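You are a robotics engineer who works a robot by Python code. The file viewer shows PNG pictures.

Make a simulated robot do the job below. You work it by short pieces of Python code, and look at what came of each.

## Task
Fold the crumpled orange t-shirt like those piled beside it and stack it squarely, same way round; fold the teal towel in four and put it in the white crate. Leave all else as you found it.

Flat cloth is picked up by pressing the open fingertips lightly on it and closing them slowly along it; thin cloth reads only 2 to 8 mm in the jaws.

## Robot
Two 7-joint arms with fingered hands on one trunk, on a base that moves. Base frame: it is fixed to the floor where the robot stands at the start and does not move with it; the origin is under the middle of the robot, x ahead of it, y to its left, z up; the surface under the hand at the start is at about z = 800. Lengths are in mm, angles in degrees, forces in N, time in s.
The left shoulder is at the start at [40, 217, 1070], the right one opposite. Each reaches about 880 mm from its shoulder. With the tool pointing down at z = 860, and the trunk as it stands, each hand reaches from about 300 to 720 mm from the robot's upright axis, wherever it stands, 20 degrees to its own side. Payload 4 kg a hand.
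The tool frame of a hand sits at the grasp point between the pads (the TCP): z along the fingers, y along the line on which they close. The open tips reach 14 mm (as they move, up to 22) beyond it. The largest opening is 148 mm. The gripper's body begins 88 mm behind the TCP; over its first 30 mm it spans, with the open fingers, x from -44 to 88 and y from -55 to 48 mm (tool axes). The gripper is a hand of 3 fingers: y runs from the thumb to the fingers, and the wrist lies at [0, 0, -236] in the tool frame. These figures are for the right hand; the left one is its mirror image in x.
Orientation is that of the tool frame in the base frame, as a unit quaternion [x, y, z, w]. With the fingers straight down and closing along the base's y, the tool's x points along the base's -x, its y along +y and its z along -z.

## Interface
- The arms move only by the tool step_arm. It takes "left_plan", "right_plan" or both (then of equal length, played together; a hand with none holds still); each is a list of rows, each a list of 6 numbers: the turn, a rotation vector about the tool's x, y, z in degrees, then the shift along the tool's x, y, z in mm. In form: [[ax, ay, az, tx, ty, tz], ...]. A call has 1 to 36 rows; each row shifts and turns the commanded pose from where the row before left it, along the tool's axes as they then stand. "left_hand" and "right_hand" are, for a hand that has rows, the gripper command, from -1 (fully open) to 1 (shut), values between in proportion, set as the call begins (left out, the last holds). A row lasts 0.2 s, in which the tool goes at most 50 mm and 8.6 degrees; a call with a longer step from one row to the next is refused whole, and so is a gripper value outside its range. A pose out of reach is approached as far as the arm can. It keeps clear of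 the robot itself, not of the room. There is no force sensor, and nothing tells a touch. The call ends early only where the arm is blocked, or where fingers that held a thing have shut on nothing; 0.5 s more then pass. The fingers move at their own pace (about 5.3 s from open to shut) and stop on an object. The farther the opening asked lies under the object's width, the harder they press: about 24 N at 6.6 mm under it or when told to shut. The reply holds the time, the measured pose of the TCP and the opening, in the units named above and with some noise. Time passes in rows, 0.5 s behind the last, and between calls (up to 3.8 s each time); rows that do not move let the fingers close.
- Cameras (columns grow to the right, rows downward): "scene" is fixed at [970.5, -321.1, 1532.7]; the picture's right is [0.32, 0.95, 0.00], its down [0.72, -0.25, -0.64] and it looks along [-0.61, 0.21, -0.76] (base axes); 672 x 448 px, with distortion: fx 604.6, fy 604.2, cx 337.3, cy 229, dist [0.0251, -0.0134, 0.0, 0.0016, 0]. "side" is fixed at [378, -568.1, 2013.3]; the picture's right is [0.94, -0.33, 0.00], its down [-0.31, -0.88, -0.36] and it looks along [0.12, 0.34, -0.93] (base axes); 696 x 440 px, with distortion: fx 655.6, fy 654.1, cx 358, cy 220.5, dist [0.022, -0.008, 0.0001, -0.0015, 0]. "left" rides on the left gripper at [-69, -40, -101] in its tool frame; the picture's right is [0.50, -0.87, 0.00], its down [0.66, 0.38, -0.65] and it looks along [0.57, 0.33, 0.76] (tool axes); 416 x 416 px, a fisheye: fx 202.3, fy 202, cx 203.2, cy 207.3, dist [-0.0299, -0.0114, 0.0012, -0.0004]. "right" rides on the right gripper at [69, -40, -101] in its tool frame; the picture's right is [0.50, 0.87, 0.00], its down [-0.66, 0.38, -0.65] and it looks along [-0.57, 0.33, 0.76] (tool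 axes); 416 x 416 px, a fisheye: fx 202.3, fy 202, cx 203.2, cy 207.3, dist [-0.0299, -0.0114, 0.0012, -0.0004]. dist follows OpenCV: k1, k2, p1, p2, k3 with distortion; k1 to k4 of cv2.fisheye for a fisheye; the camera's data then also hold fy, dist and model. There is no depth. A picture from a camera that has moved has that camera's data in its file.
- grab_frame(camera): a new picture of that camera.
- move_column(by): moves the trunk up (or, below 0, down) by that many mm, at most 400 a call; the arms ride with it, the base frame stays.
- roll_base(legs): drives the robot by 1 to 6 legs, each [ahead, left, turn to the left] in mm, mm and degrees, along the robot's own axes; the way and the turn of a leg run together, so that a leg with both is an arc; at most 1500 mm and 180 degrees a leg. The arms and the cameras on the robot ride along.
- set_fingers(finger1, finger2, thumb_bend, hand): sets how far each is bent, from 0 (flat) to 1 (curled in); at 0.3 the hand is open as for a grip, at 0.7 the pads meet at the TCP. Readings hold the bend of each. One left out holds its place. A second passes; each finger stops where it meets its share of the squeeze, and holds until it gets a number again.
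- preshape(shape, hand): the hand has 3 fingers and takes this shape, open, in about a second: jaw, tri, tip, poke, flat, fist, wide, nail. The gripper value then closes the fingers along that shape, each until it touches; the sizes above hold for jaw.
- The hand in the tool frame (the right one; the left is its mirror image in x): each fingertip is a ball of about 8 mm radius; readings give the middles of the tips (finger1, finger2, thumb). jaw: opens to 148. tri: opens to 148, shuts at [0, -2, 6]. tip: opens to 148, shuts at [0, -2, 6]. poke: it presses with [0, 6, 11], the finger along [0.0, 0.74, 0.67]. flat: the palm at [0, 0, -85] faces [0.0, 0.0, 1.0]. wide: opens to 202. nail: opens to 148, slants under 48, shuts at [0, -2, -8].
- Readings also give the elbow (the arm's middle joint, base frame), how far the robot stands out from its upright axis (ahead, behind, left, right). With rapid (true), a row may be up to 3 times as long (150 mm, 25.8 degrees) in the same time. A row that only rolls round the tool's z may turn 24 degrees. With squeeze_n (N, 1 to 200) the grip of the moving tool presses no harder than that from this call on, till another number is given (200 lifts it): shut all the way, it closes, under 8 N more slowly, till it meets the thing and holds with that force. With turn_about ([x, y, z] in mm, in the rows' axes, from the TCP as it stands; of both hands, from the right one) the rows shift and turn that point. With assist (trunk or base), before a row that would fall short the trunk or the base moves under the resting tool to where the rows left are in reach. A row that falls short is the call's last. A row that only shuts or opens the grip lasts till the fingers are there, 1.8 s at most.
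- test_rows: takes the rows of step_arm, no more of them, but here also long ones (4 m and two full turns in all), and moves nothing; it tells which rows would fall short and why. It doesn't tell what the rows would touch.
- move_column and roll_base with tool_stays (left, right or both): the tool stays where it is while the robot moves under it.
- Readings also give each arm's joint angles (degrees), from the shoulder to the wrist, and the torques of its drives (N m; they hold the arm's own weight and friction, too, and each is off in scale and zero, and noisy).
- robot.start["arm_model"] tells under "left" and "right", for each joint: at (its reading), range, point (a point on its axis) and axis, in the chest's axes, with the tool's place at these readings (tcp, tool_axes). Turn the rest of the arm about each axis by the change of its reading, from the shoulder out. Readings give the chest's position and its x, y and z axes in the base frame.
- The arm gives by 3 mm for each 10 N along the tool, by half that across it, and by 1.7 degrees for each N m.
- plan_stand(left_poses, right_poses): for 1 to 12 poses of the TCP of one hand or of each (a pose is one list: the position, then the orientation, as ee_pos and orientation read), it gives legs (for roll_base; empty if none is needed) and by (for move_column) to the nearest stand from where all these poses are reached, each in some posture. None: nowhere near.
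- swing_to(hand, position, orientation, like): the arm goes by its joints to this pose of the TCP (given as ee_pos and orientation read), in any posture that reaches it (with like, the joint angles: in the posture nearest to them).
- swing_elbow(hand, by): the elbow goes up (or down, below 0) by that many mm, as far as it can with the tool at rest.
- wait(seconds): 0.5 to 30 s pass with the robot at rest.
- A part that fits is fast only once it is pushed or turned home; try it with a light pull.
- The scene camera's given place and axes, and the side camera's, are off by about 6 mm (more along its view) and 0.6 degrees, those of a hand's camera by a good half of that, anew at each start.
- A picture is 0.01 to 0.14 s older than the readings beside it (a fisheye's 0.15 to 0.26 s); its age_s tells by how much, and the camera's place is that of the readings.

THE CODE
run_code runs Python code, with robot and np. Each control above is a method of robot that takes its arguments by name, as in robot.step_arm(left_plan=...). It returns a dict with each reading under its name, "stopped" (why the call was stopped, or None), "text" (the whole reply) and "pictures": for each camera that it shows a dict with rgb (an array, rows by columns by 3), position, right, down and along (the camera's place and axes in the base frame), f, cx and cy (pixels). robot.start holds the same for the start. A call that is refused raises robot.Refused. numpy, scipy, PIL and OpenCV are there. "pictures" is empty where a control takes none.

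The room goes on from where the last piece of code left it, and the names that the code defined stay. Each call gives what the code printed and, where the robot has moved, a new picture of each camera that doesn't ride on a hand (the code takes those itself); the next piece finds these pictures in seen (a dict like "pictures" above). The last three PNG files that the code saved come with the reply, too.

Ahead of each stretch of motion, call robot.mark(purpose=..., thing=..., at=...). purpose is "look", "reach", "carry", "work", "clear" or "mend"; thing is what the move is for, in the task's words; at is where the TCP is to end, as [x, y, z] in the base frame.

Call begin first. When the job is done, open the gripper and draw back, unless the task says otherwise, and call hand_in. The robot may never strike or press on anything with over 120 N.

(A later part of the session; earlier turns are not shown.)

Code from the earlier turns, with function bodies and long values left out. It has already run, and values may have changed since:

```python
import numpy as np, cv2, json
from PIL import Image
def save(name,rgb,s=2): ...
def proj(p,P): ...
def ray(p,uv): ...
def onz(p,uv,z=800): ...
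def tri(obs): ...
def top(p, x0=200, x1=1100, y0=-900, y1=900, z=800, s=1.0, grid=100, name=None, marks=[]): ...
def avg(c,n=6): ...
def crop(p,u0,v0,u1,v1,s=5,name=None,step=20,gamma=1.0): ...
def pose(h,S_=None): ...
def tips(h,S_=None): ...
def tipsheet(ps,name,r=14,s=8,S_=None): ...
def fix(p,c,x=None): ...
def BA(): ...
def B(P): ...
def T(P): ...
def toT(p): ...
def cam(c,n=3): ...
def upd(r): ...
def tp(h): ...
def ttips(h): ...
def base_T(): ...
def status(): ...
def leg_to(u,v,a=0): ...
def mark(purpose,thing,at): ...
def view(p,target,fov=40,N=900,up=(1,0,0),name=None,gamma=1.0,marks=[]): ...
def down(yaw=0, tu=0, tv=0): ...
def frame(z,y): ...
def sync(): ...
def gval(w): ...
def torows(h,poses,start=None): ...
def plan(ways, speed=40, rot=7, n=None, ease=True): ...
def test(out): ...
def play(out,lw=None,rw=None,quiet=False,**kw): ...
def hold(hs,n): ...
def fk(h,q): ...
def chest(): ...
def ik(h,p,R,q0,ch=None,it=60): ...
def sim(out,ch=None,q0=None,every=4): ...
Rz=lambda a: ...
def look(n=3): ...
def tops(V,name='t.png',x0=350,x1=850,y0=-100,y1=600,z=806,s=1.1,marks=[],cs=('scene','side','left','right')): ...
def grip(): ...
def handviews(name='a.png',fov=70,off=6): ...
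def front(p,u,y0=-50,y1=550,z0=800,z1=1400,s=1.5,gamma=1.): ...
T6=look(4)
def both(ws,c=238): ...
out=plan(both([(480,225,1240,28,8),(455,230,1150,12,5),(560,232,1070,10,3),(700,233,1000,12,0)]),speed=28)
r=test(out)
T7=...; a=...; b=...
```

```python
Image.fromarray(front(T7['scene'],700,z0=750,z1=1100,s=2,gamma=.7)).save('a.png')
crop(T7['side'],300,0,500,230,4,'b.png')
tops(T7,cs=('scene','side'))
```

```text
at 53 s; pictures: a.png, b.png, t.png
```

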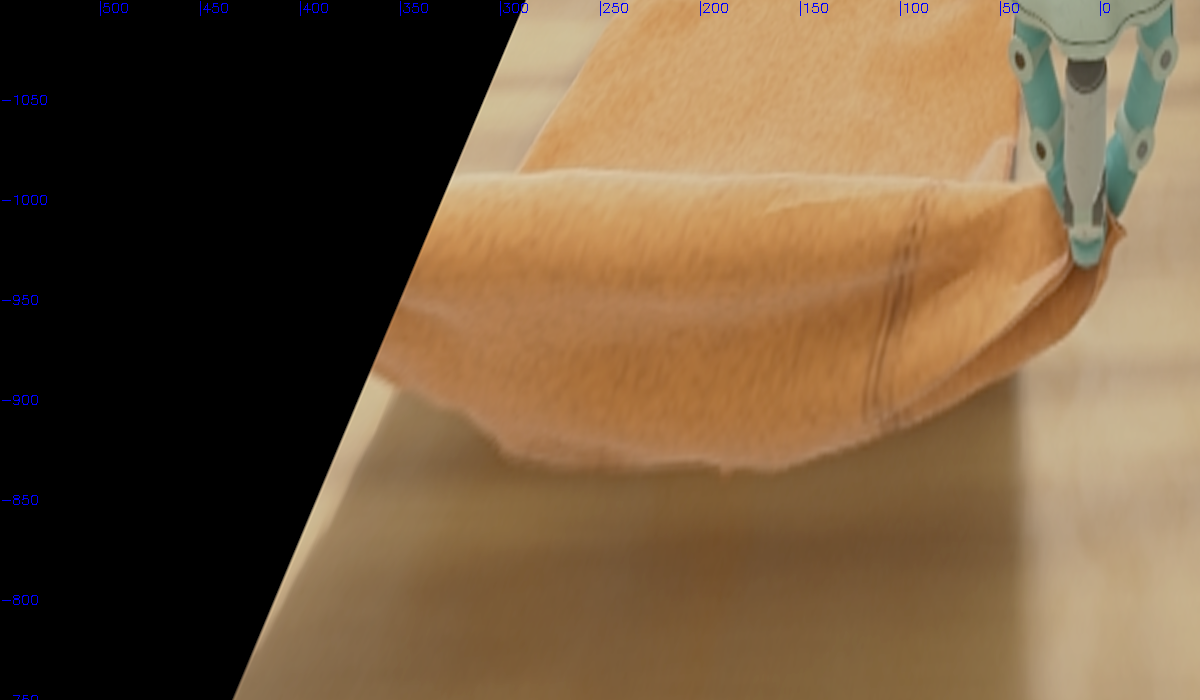

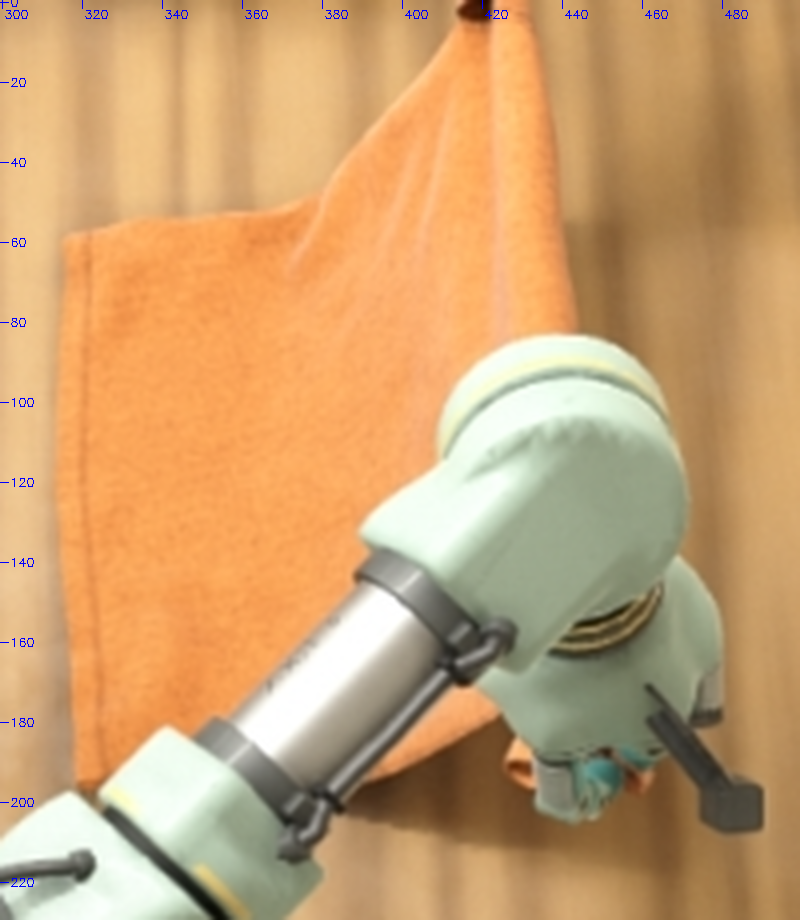

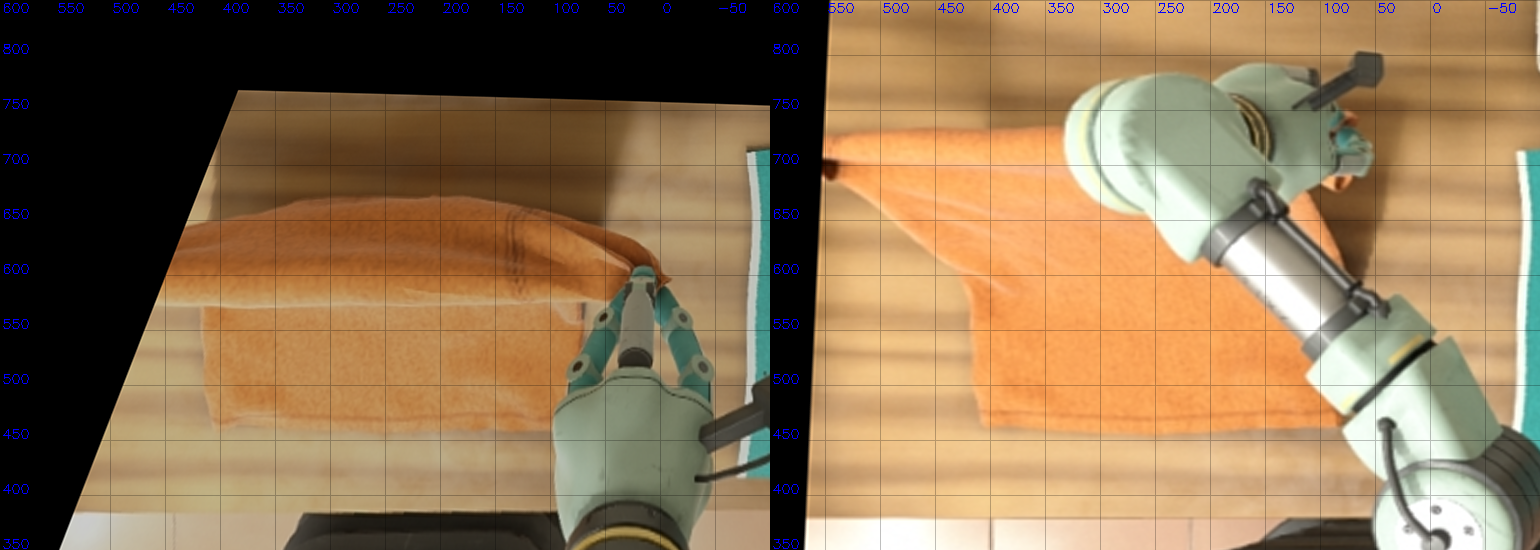

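```python
mark('work','orange t-shirt',[640,8,828])
out=plan(both([(755,232,950,18,0),(752,232,918,16,0),(715,232,885,10,0),(675,231,855,4,0)]),speed=18)
r=test(out)
if 'every row is in reach' in r['text']:
    play(out); grip()
    T8=look()
    a=view(T8['left'],[690,235,820],fov=90,N=750,up=(0,0,1),gamma=1.3); b=view(T8['right'],[690,235,820],fov=90,N=750,up=(0,0,1))
    Image.fromarray(np.hstack([a['im'],b['im']])).save('c.png')
    crop(T8['scene'],340,230,672,448,4,'b.png',gamma=.7)
```

```text
13 rows: every row is in reach
left fingertips at the last pose, as now bent (base frame): [[779.0, 258.0, 847.0], [780.0, 242.0, 848.0], [788.0, 247.0, 849.0]]
right fingertips at the last pose, as now bent (base frame): [[639.0, -198.0, 848.0], [644.0, -183.0, 848.0], [653.0, -193.0, 848.0]]
t 56.3 stopped None base [ 75.9 242.6   0.6] chest z 1069.2
left [675.4 468.  855.3] z [ 0.07 -0.   -1.  ] y [-1.   -0.   -0.07] w 0.0 q [100, 34, -104, 80, -112, 96, 15] elb [ 434.  640. 1121.]
right [675.2   7.5 855.2] z [ 0.07  0.   -1.  ] y [-1.   -0.   -0.07] w 0.0 q [96, 37, -95, 82, -121, 104, 13] elb [ 435. -167. 1097.]
right err [0.2 0.5 0.2] 0.2
left err [ 0.4 -1.   0.3] 0.1
left [[-8.5, 8.4, 8.7], [7.1, 2.6, 6.8], [0.1, -4.0, 6.6]] [0.68, 0.7, 0.7] 0.0
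right [[9.0, 6.9, 6.9], [-7.4, 7.0, 7.2], [0.9, -4.8, 8.6]] [0.68, 0.69, 0.7] 0.0
at 56 s; pictures: scene, side, c.png, b.png
```

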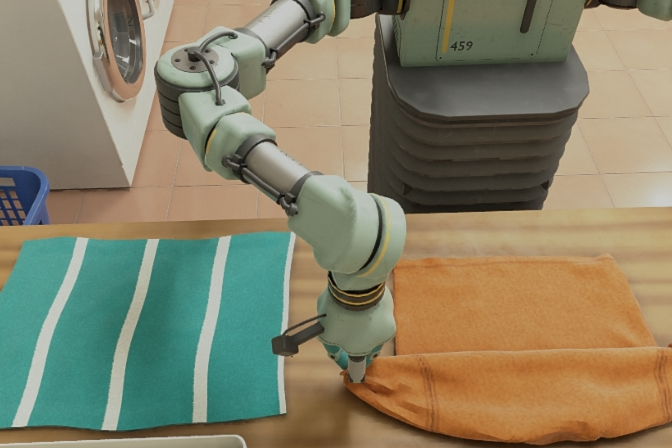

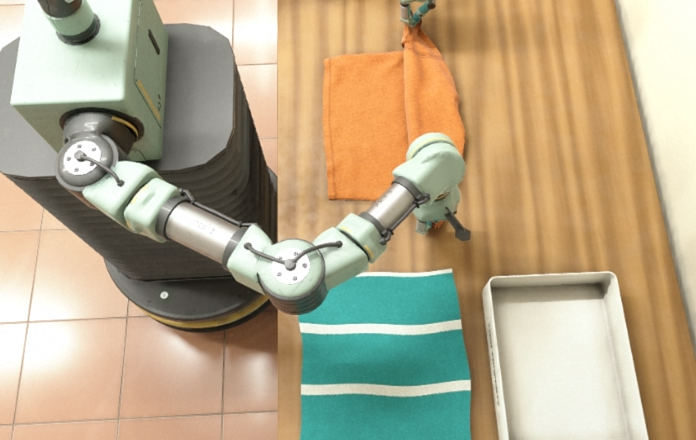

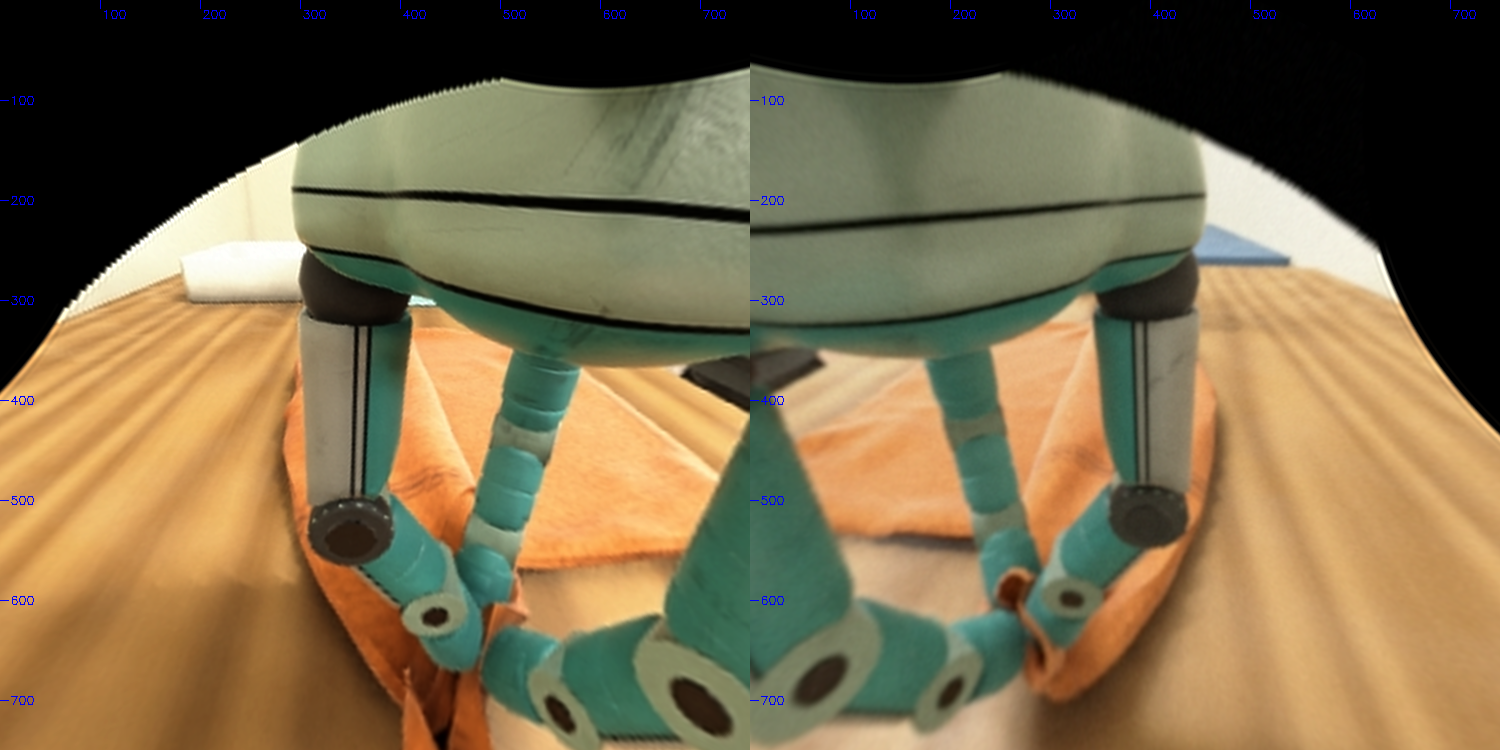

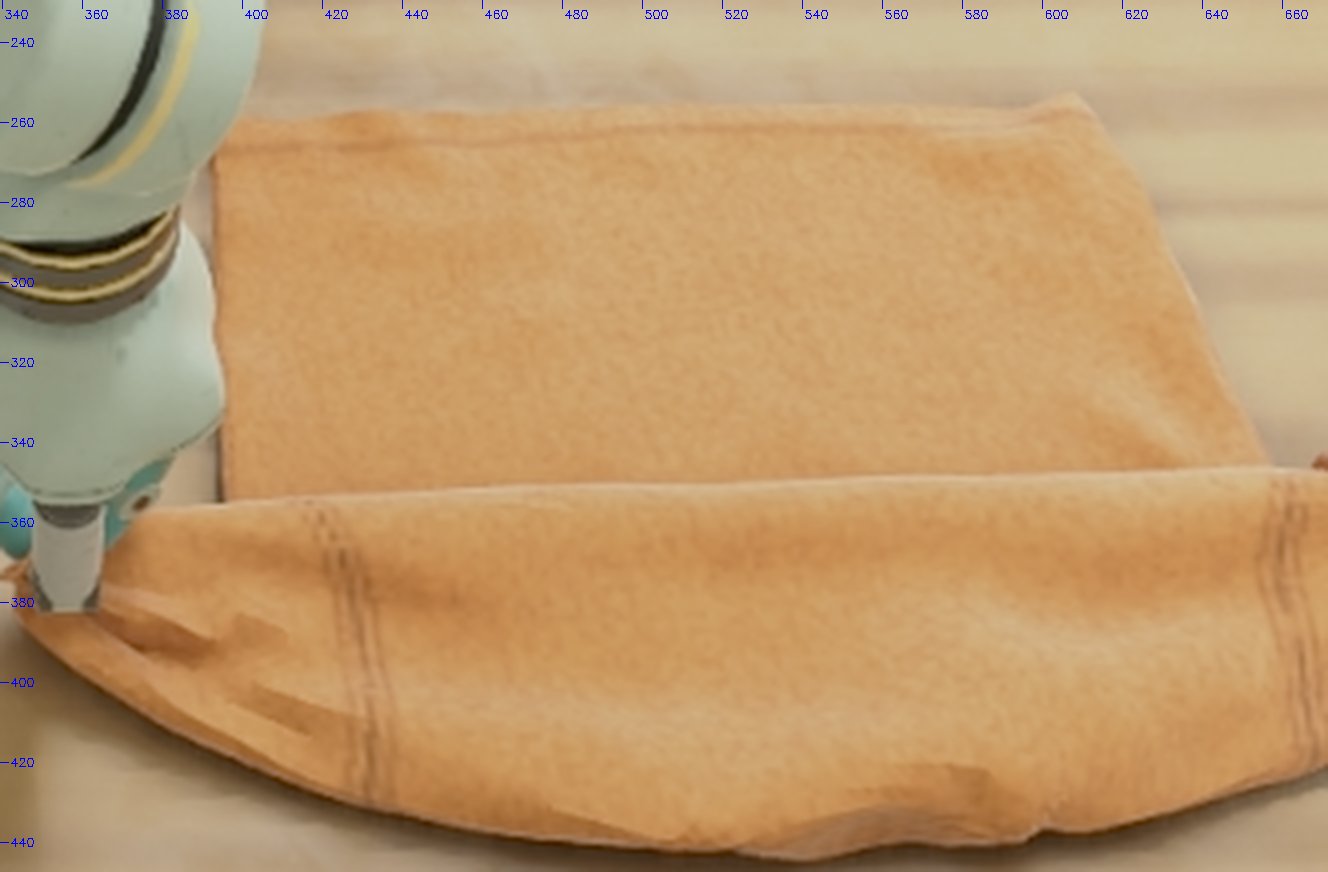

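```python
mark('work','orange t-shirt',[645,10,824])
play(plan(both([(645,229,824,0,0)]),speed=14),quiet=True)
mark('clear','orange t-shirt',[690,90,900])
o1=hold(['left','right'],3)
o2=plan(both([(648,229,865,0,0),(690,150,900,2,0)]),speed=25)
play({h:o1[h]+o2[h] for h in o1},lw=40,rw=40)
T9=look(4); tops(T9,z=812)
```

```text
t 61.4 stopped None base [ 75.9 242.6   0.6] chest z 1069.7
left [690.3 387.2 900.4] z [ 0.03  0.   -1.  ] y [-1.    0.   -0.03] w 39.1 q [104, 21, -104, 69, -109, 103, 14] elb [ 461.  566. 1148.]
right [689.7  88.  900.6] z [ 0.03  0.   -1.  ] y [-1.   -0.   -0.03] w 38.0 q [99, 25, -94, 72, -120, 111, 11] elb [ 467.  -96. 1122.]
left err [ 0.3 -0.8  0.4] 0.2
right err [-0.3 -0.   0.6] 0.1
at 61 s; pictures: scene, side, t.png
```

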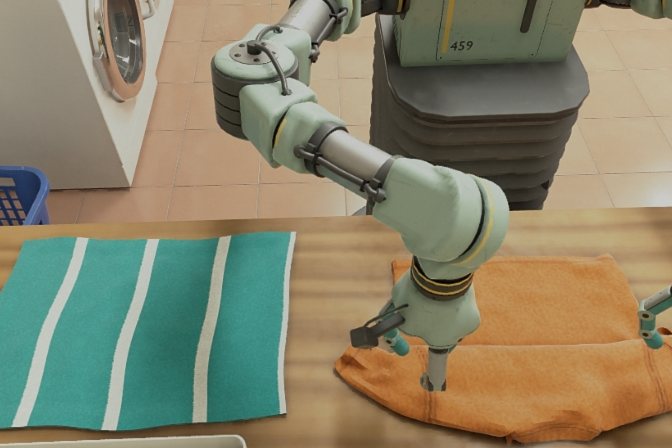

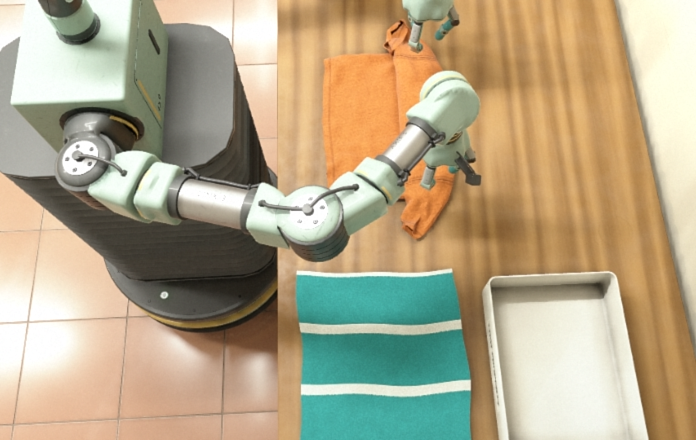

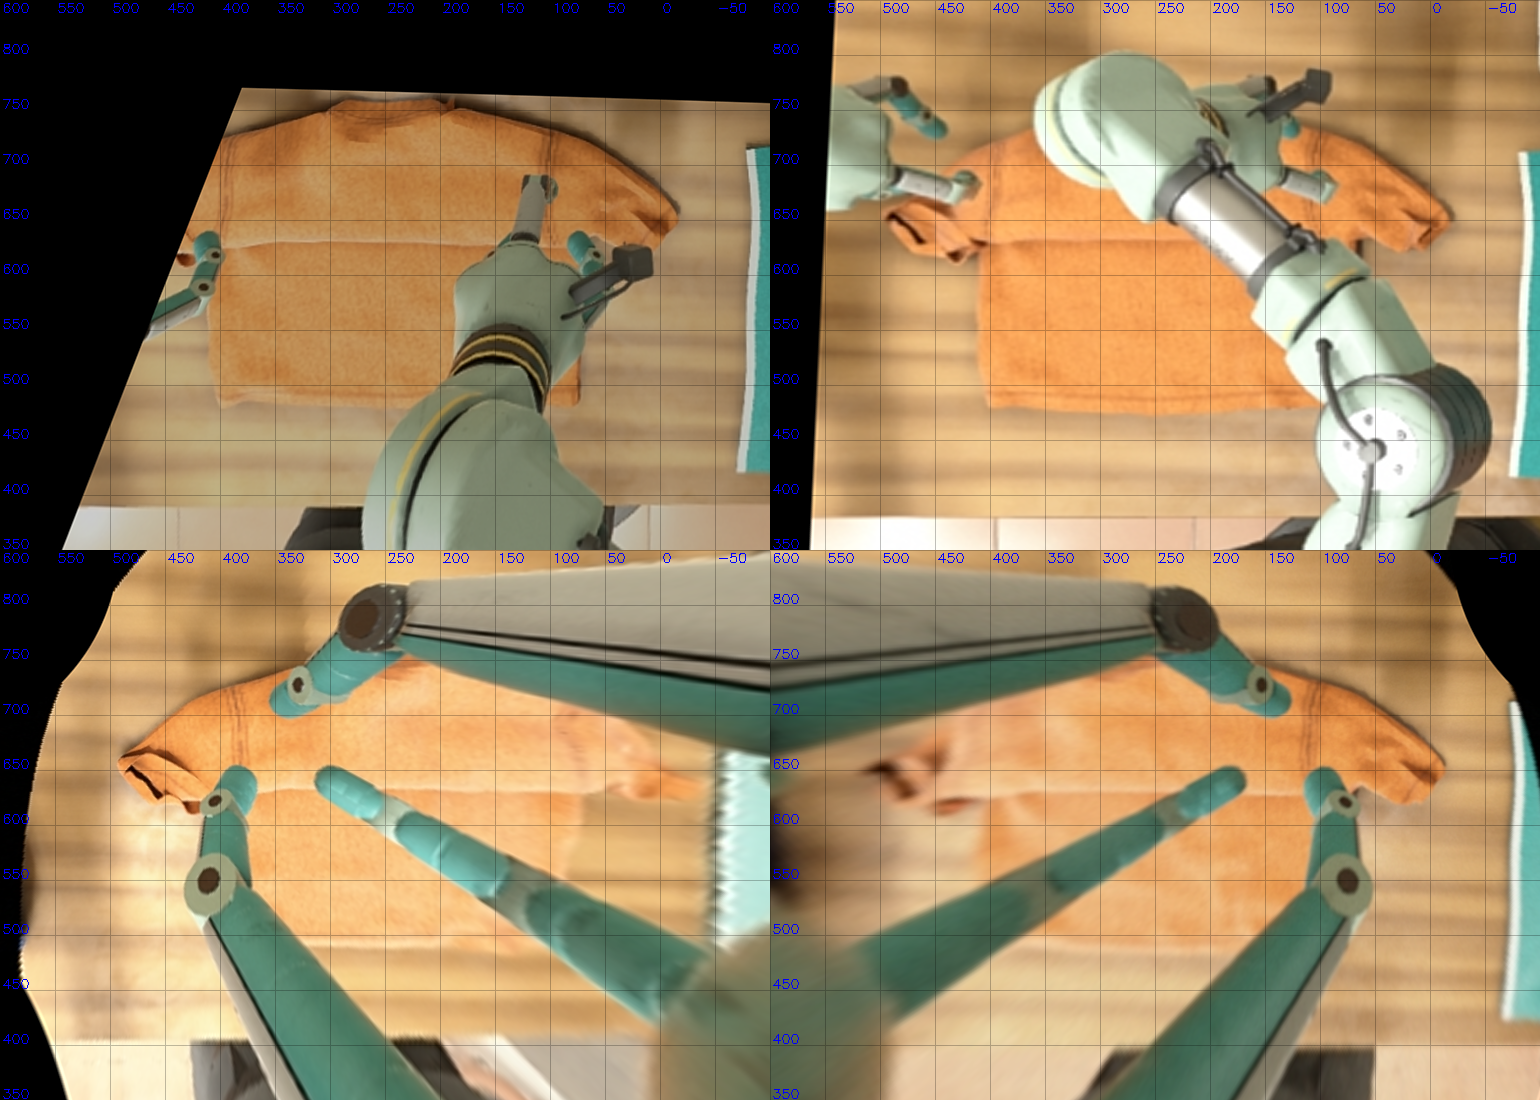

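```python
a=top(T9['left'],580,780,310,520,z=815,s=3.5,grid=50); b=top(T9['right'],580,780,-30,180,z=815,s=3.5,grid=50)
Image.fromarray((255*(np.hstack([a,b])/255.)**1.4).astype(np.uint8)).save('a.png')
crop(T9['scene'],325,320,672,448,4,'b.png',gamma=.7)
crop(T9['side'],370,10,490,250,5,'c.png')
```

```text
at 61 s; pictures: a.png, b.png, c.png
```

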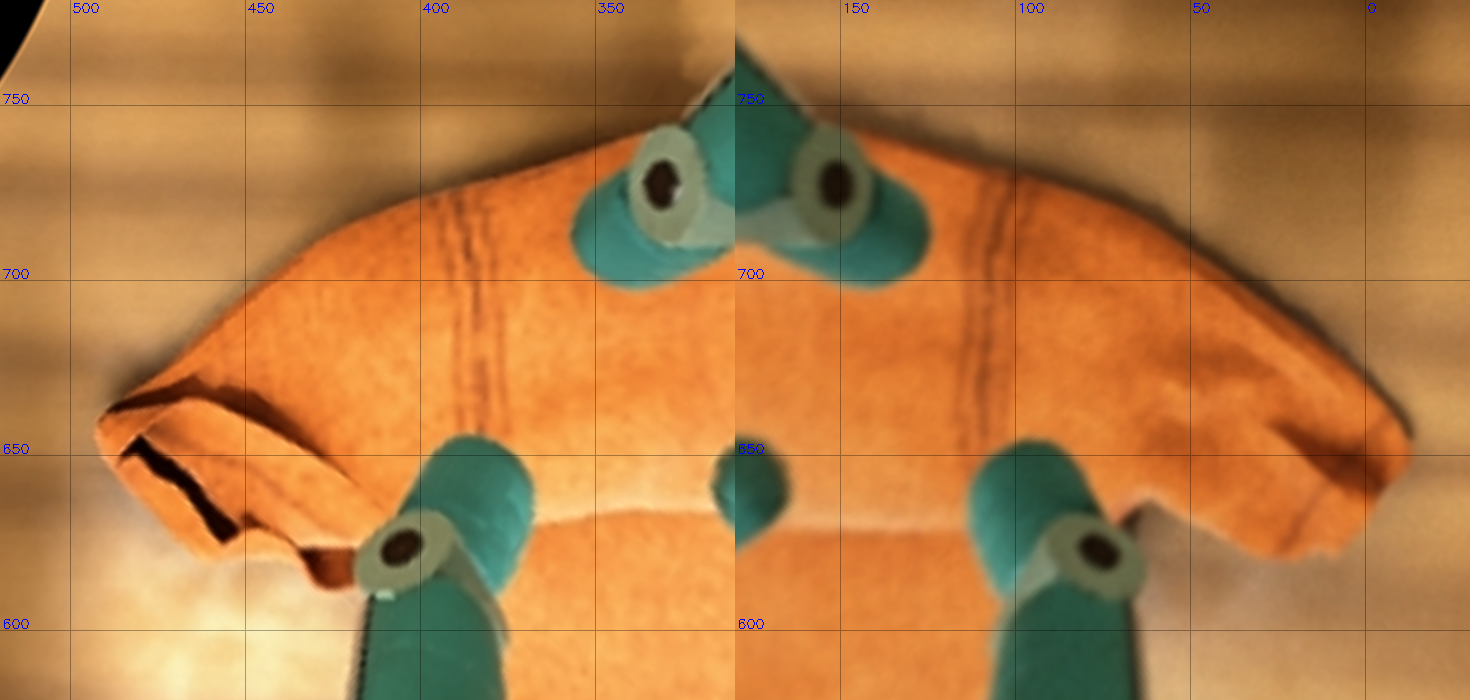

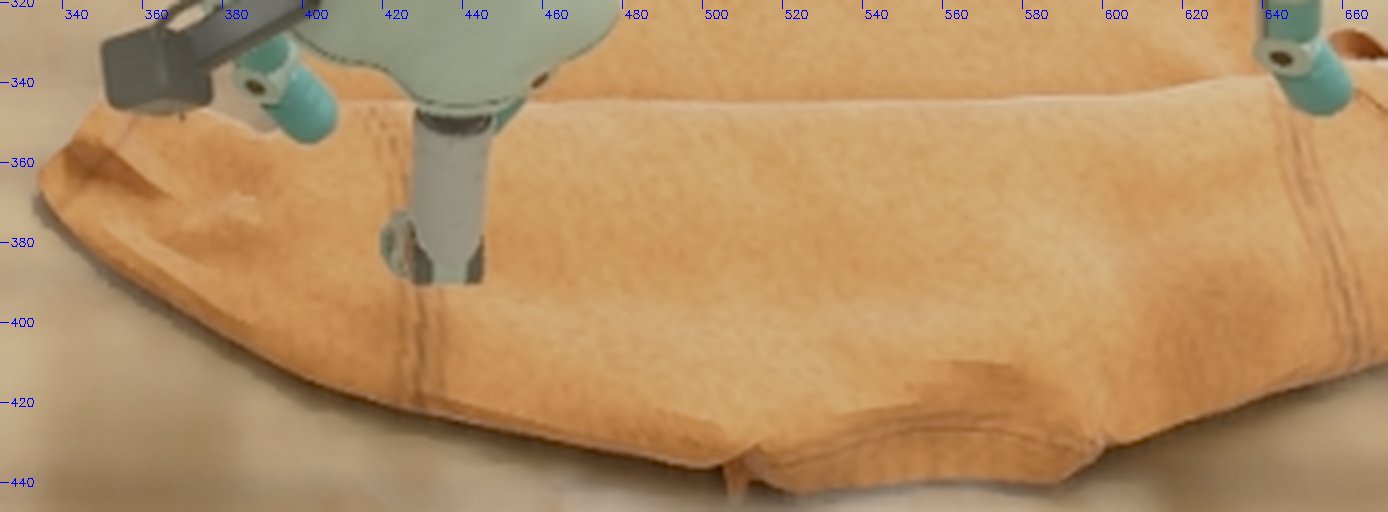

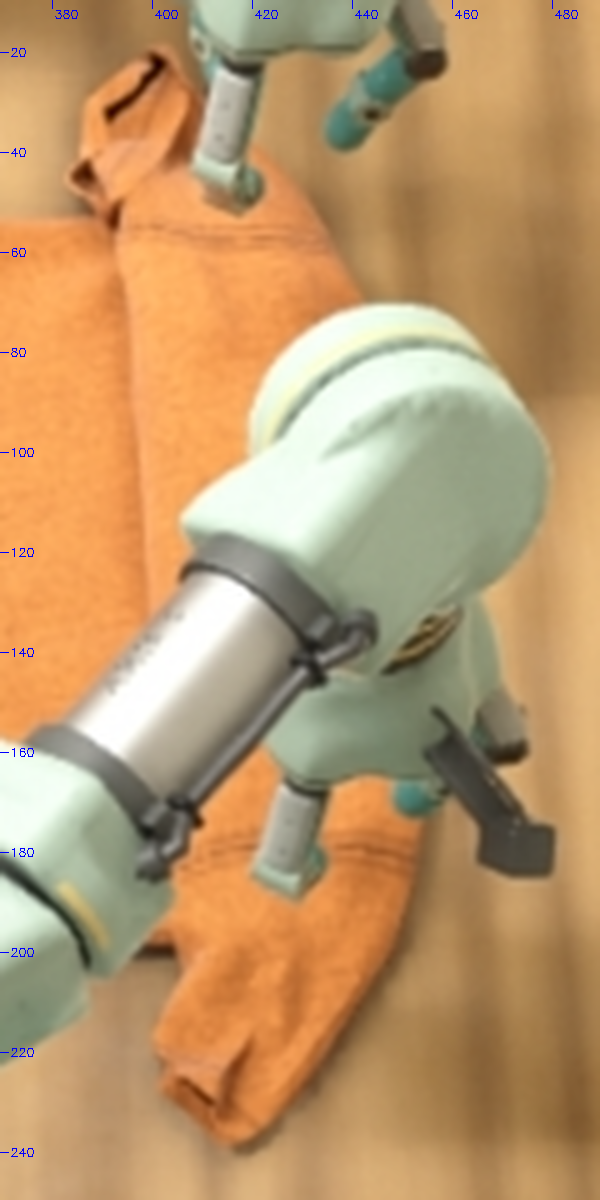

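```python
sync()
GR=np.array([716,101,816.5]); GL=np.array([712,391,816.5])
mark('reach','orange t-shirt',GR)
play(plan({'right':[(GR+[-3,-1,35],down(90)),(GR,down(90))],'left':[(GL+[-3,0,35],down(90)),(GL,down(90))]},speed=20))
grip()
play(hold(['left','right'],2),lw=0,rw=0)
grip(); handviews()
```

```text
t 63.1 stopped None base [ 75.9 242.6   0.6] chest z 1069.9
left [712.1 390.1 819.5] z [ 0.01 -0.   -1.  ] y [-1.    0.   -0.01] w 39.3 q [95, 17, -104, 59, -109, 97, 10] elb [ 475.  543. 1094.]
right [716.5 101.3 820. ] z [ 0.01  0.   -1.  ] y [-1.   -0.   -0.01] w 38.9 q [91, 18, -94, 59, -120, 104, 8] elb [ 481.  -58. 1073.]
right err [0.5 0.3 3.5] 0.3
left err [ 0.1 -0.9  3. ] 0.4
left [[-23.9, 13.8, 5.7], [23.7, 13.7, 5.3], [-0.4, -28.2, 6.2]] [0.6, 0.6, 0.59] 39.3
right [[24.0, 14.0, 6.4], [-23.2, 14.2, 6.1], [-0.1, -28.7, 5.9]] [0.6, 0.6, 0.6] 38.9
t 65.6 stopped None base [ 75.9 242.6   0.6] chest z 1069.8
left [712.7 389.9 819.6] z [ 0.01  0.   -1.  ] y [-1.    0.   -0.01] w 1.6 q [95, 17, -104, 59, -109, 97, 10] elb [ 475.  543. 1094.]
right [716.9 101.5 819. ] z [ 0.01  0.   -1.  ] y [-1.   -0.   -0.01] w 3.9 q [91, 18, -94, 59, -120, 104, 8] elb [ 481.  -58. 1072.]
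left err [ 0.7 -1.1  3.1] 0.4
right err [0.9 0.5 2.5] 0.3
left [[-8.0, 7.9, 8.0], [11.0, 7.6, 3.5], [-0.4, -3.1, 5.9]] [0.68, 0.69, 0.7] 1.6
right [[9.9, 6.8, 4.8], [-12.5, 6.4, 3.4], [-1.0, -2.8, 4.9]] [0.68, 0.68, 0.7] 3.9
at 66 s; pictures: scene, side, a.png
```

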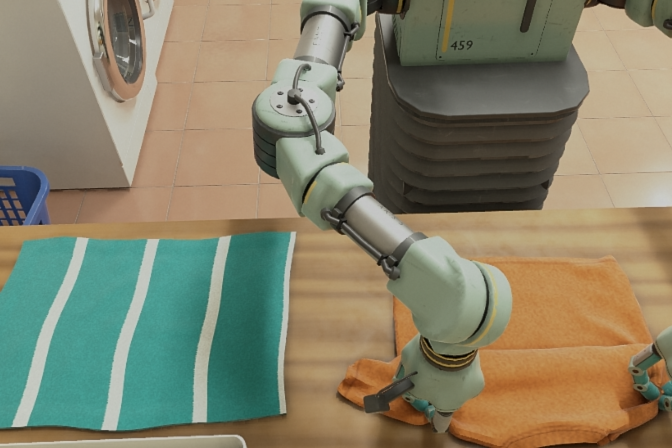

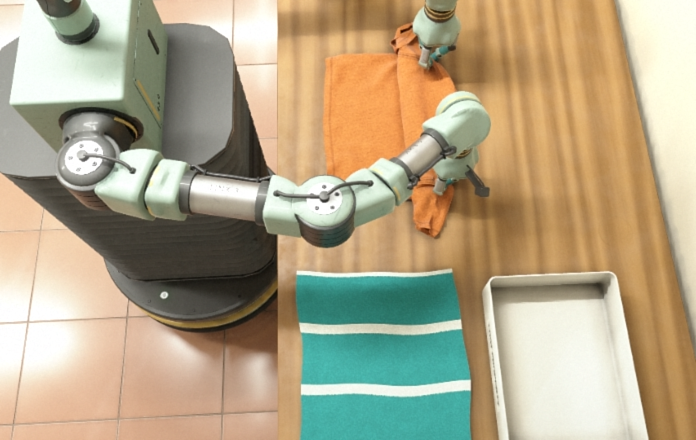

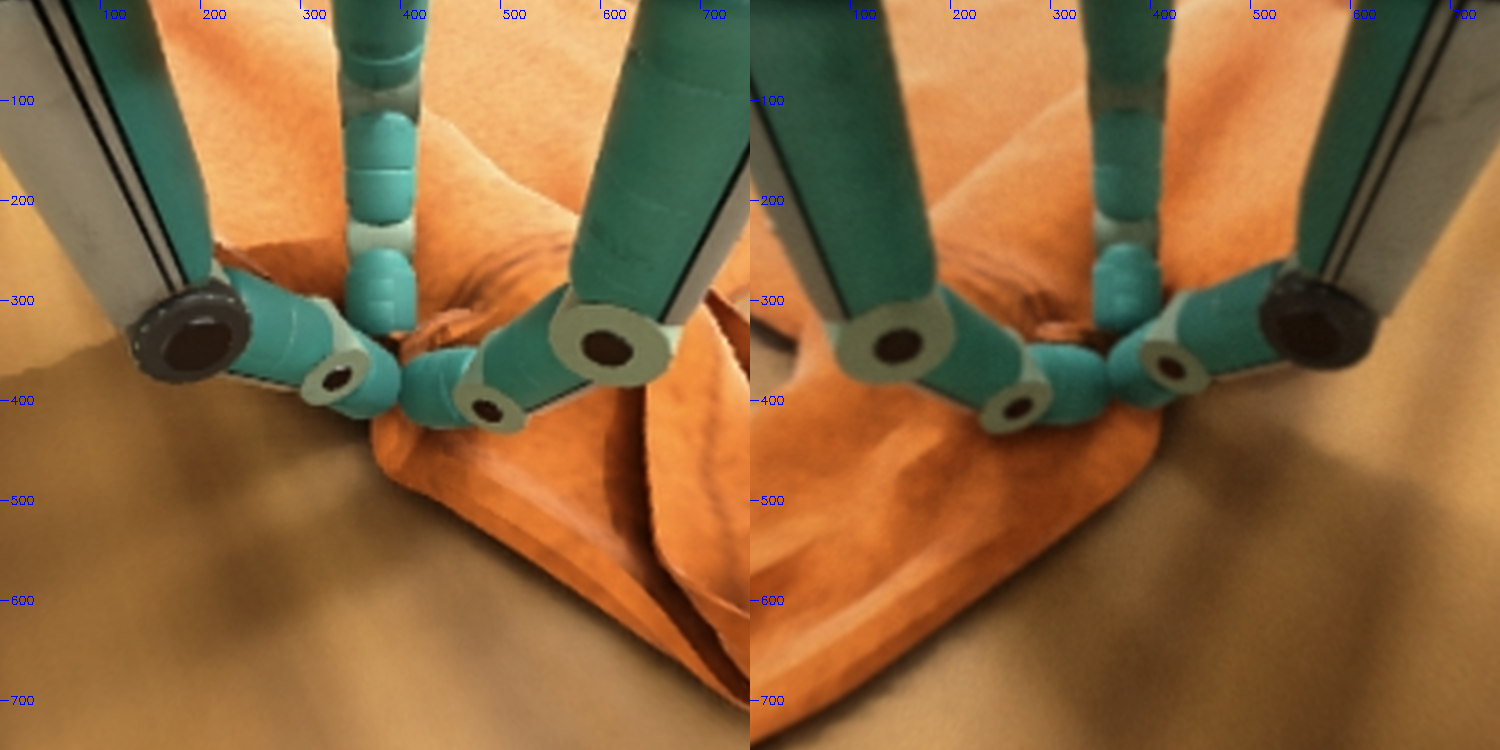

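```python
sync()
mark('work','orange t-shirt',[395,104,1235])
out=plan(both([(705,142,900,5,0),(600,141,1080,12,0),(460,141,1225,18,0),(398,141,1240,15,0)],c=246),speed=30)
sim(out,every=6); r=test(out)
if 'every row is in reach' in r['text']:
    play(out); grip()
    TA=look()
    Image.fromarray(front(TA['scene'],398,y0=-50,y1=550,z0=750,z1=1300,s=2,gamma=.7)).save('a.png')
    a=view(TA['left'],[398,330,1050],fov=110,N=750,up=(0,0,1),gamma=1.3); b=view(TA['right'],[398,160,1050],fov=110,N=750,up=(0,0,1))
    Image.fromarray(np.hstack([a['im'],b['im']])).save('c.png')
```

```text
right 5 [676. 105. 972.] [ 106   25  -92   77 -121  114   15] e 0 elb [ 457.  -98. 1163.] wr [ 644.  105. 1205.]
right 11 [ 572.  105. 1118.] [ 123   31  -88   94 -116  127   21] e 0 elb [ 401. -131. 1254.] wr [ 518.  105. 1347.]
right 17 [ 442.  105. 1231.] [ 142   32  -82  100 -109  140   22] e 0 elb [ 325. -139. 1329.] wr [ 373.  105. 1456.]
right 19 [ 398.  105. 1240.] [ 145   32  -79  102 -105  144   25] e 0 elb [ 311. -142. 1339.] wr [ 337.  105. 1468.]
left 5 [678. 387. 972.] [ 111   23 -102   75 -109  105   17] e 0 elb [ 445.  580. 1188.] wr [ 646.  387. 1205.]
left 11 [ 572.  387. 1118.] [ 130   30  -97   93 -106  116   23] e 0 elb [ 376.  618. 1279.] wr [ 518.  387. 1347.]
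left 17 [ 442.  387. 1231.] [148  32 -92  99 -99 130  24] e 0 elb [ 291.  630. 1346.] wr [ 373.  387. 1456.]
left 19 [ 398.  387. 1240.] [151  33 -89 102 -95 134  25] e 0 elb [ 274.  634. 1353.] wr [ 337.  387. 1468.]
20 rows: every row is in reach
left fingertips at the last pose, as now bent (base frame): [[492.0, 264.0, 1229.0], [486.0, 245.0, 1233.0], [499.0, 253.0, 1233.0]]
right fingertips at the last pose, as now bent (base frame): [[404.0, -24.0, 1231.0], [410.0, -3.0, 1232.0], [416.0, -17.0, 1233.0]]
t 70.3 stopped None base [ 75.9 242.6   0.6] chest z 1068.8
left [ 398.4  388.4 1237.5] z [ 0.25 -0.01 -0.97] y [-0.97 -0.   -0.25] w 1.2 q [152, 34, -90, 102, -94, 133, 25] elb [ 271.  636. 1352.]
right [ 398.3  105.4 1237.7] z [ 0.26 -0.   -0.97] y [-0.97  0.   -0.26] w 3.7 q [145, 32, -80, 102, -104, 143, 25] elb [ 308. -142. 1340.]
right err [ 0.3  0.4 -2.3] 0.2
left err [ 0.4  1.4 -2.5] 0.4
left [[-6.5, 8.8, 6.7], [11.0, 7.6, 3.5], [-0.4, -3.1, 5.9]] [0.69, 0.69, 0.7] 1.2
right [[9.9, 6.8, 4.8], [-12.5, 6.4, 3.4], [-1.0, -2.8, 4.9]] [0.68, 0.68, 0.7] 3.7
at 71 s; pictures: scene, side, a.png, c.png
```

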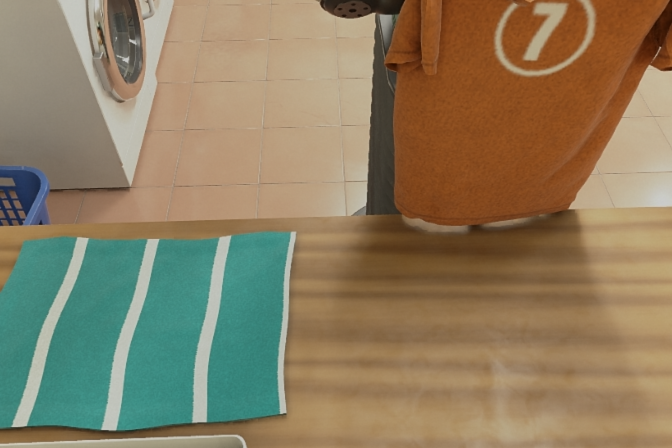

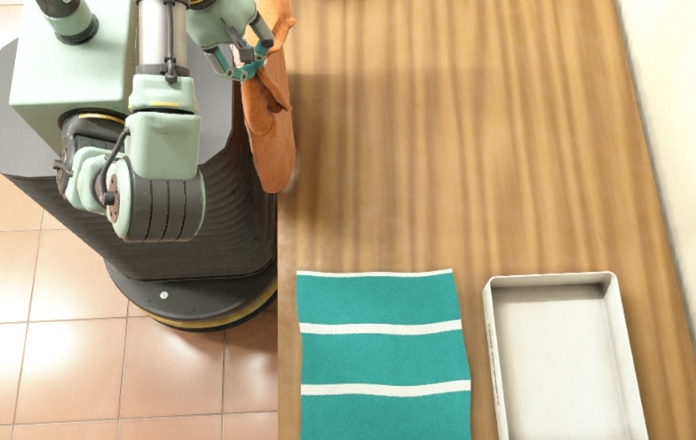

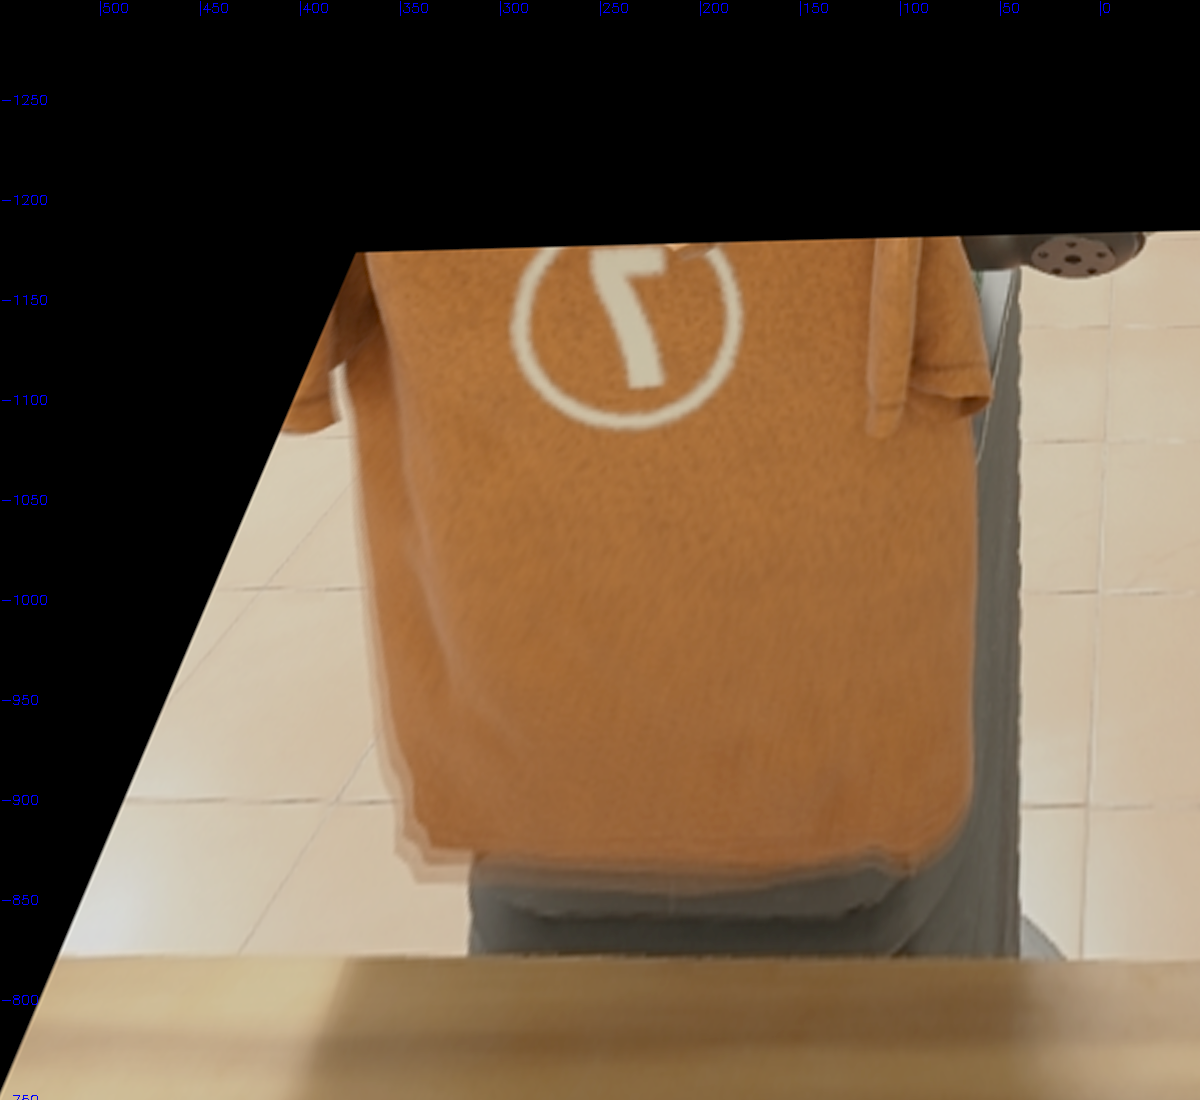

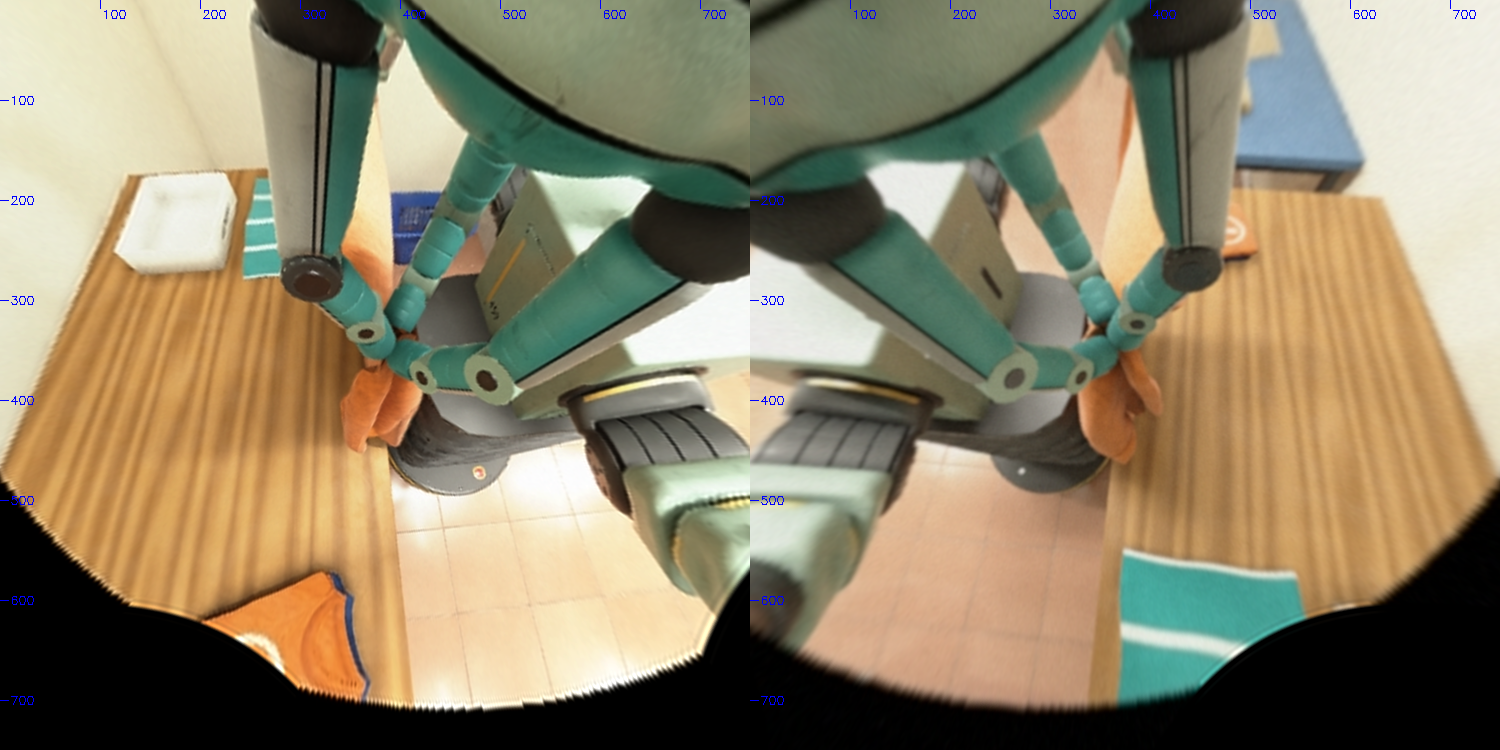

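```python
sync()
TA=look(2)
Image.fromarray(front(TA['scene'],398,y0=-50,y1=550,z0=750,z1=1300,s=2,gamma=.7)).save('a.png')
crop(TA['side'],200,0,340,210,5,'b.png')
a=view(TA['left'],[398,400,1120],fov=50,N=750,up=(0,0,1),gamma=1.3); b=view(TA['right'],[398,90,1120],fov=50,N=750,up=(0,0,1))
Image.fromarray(np.hstack([a['im'],b['im']])).save('c.png')
```

```text
at 74 s; pictures: a.png, b.png, c.png
```

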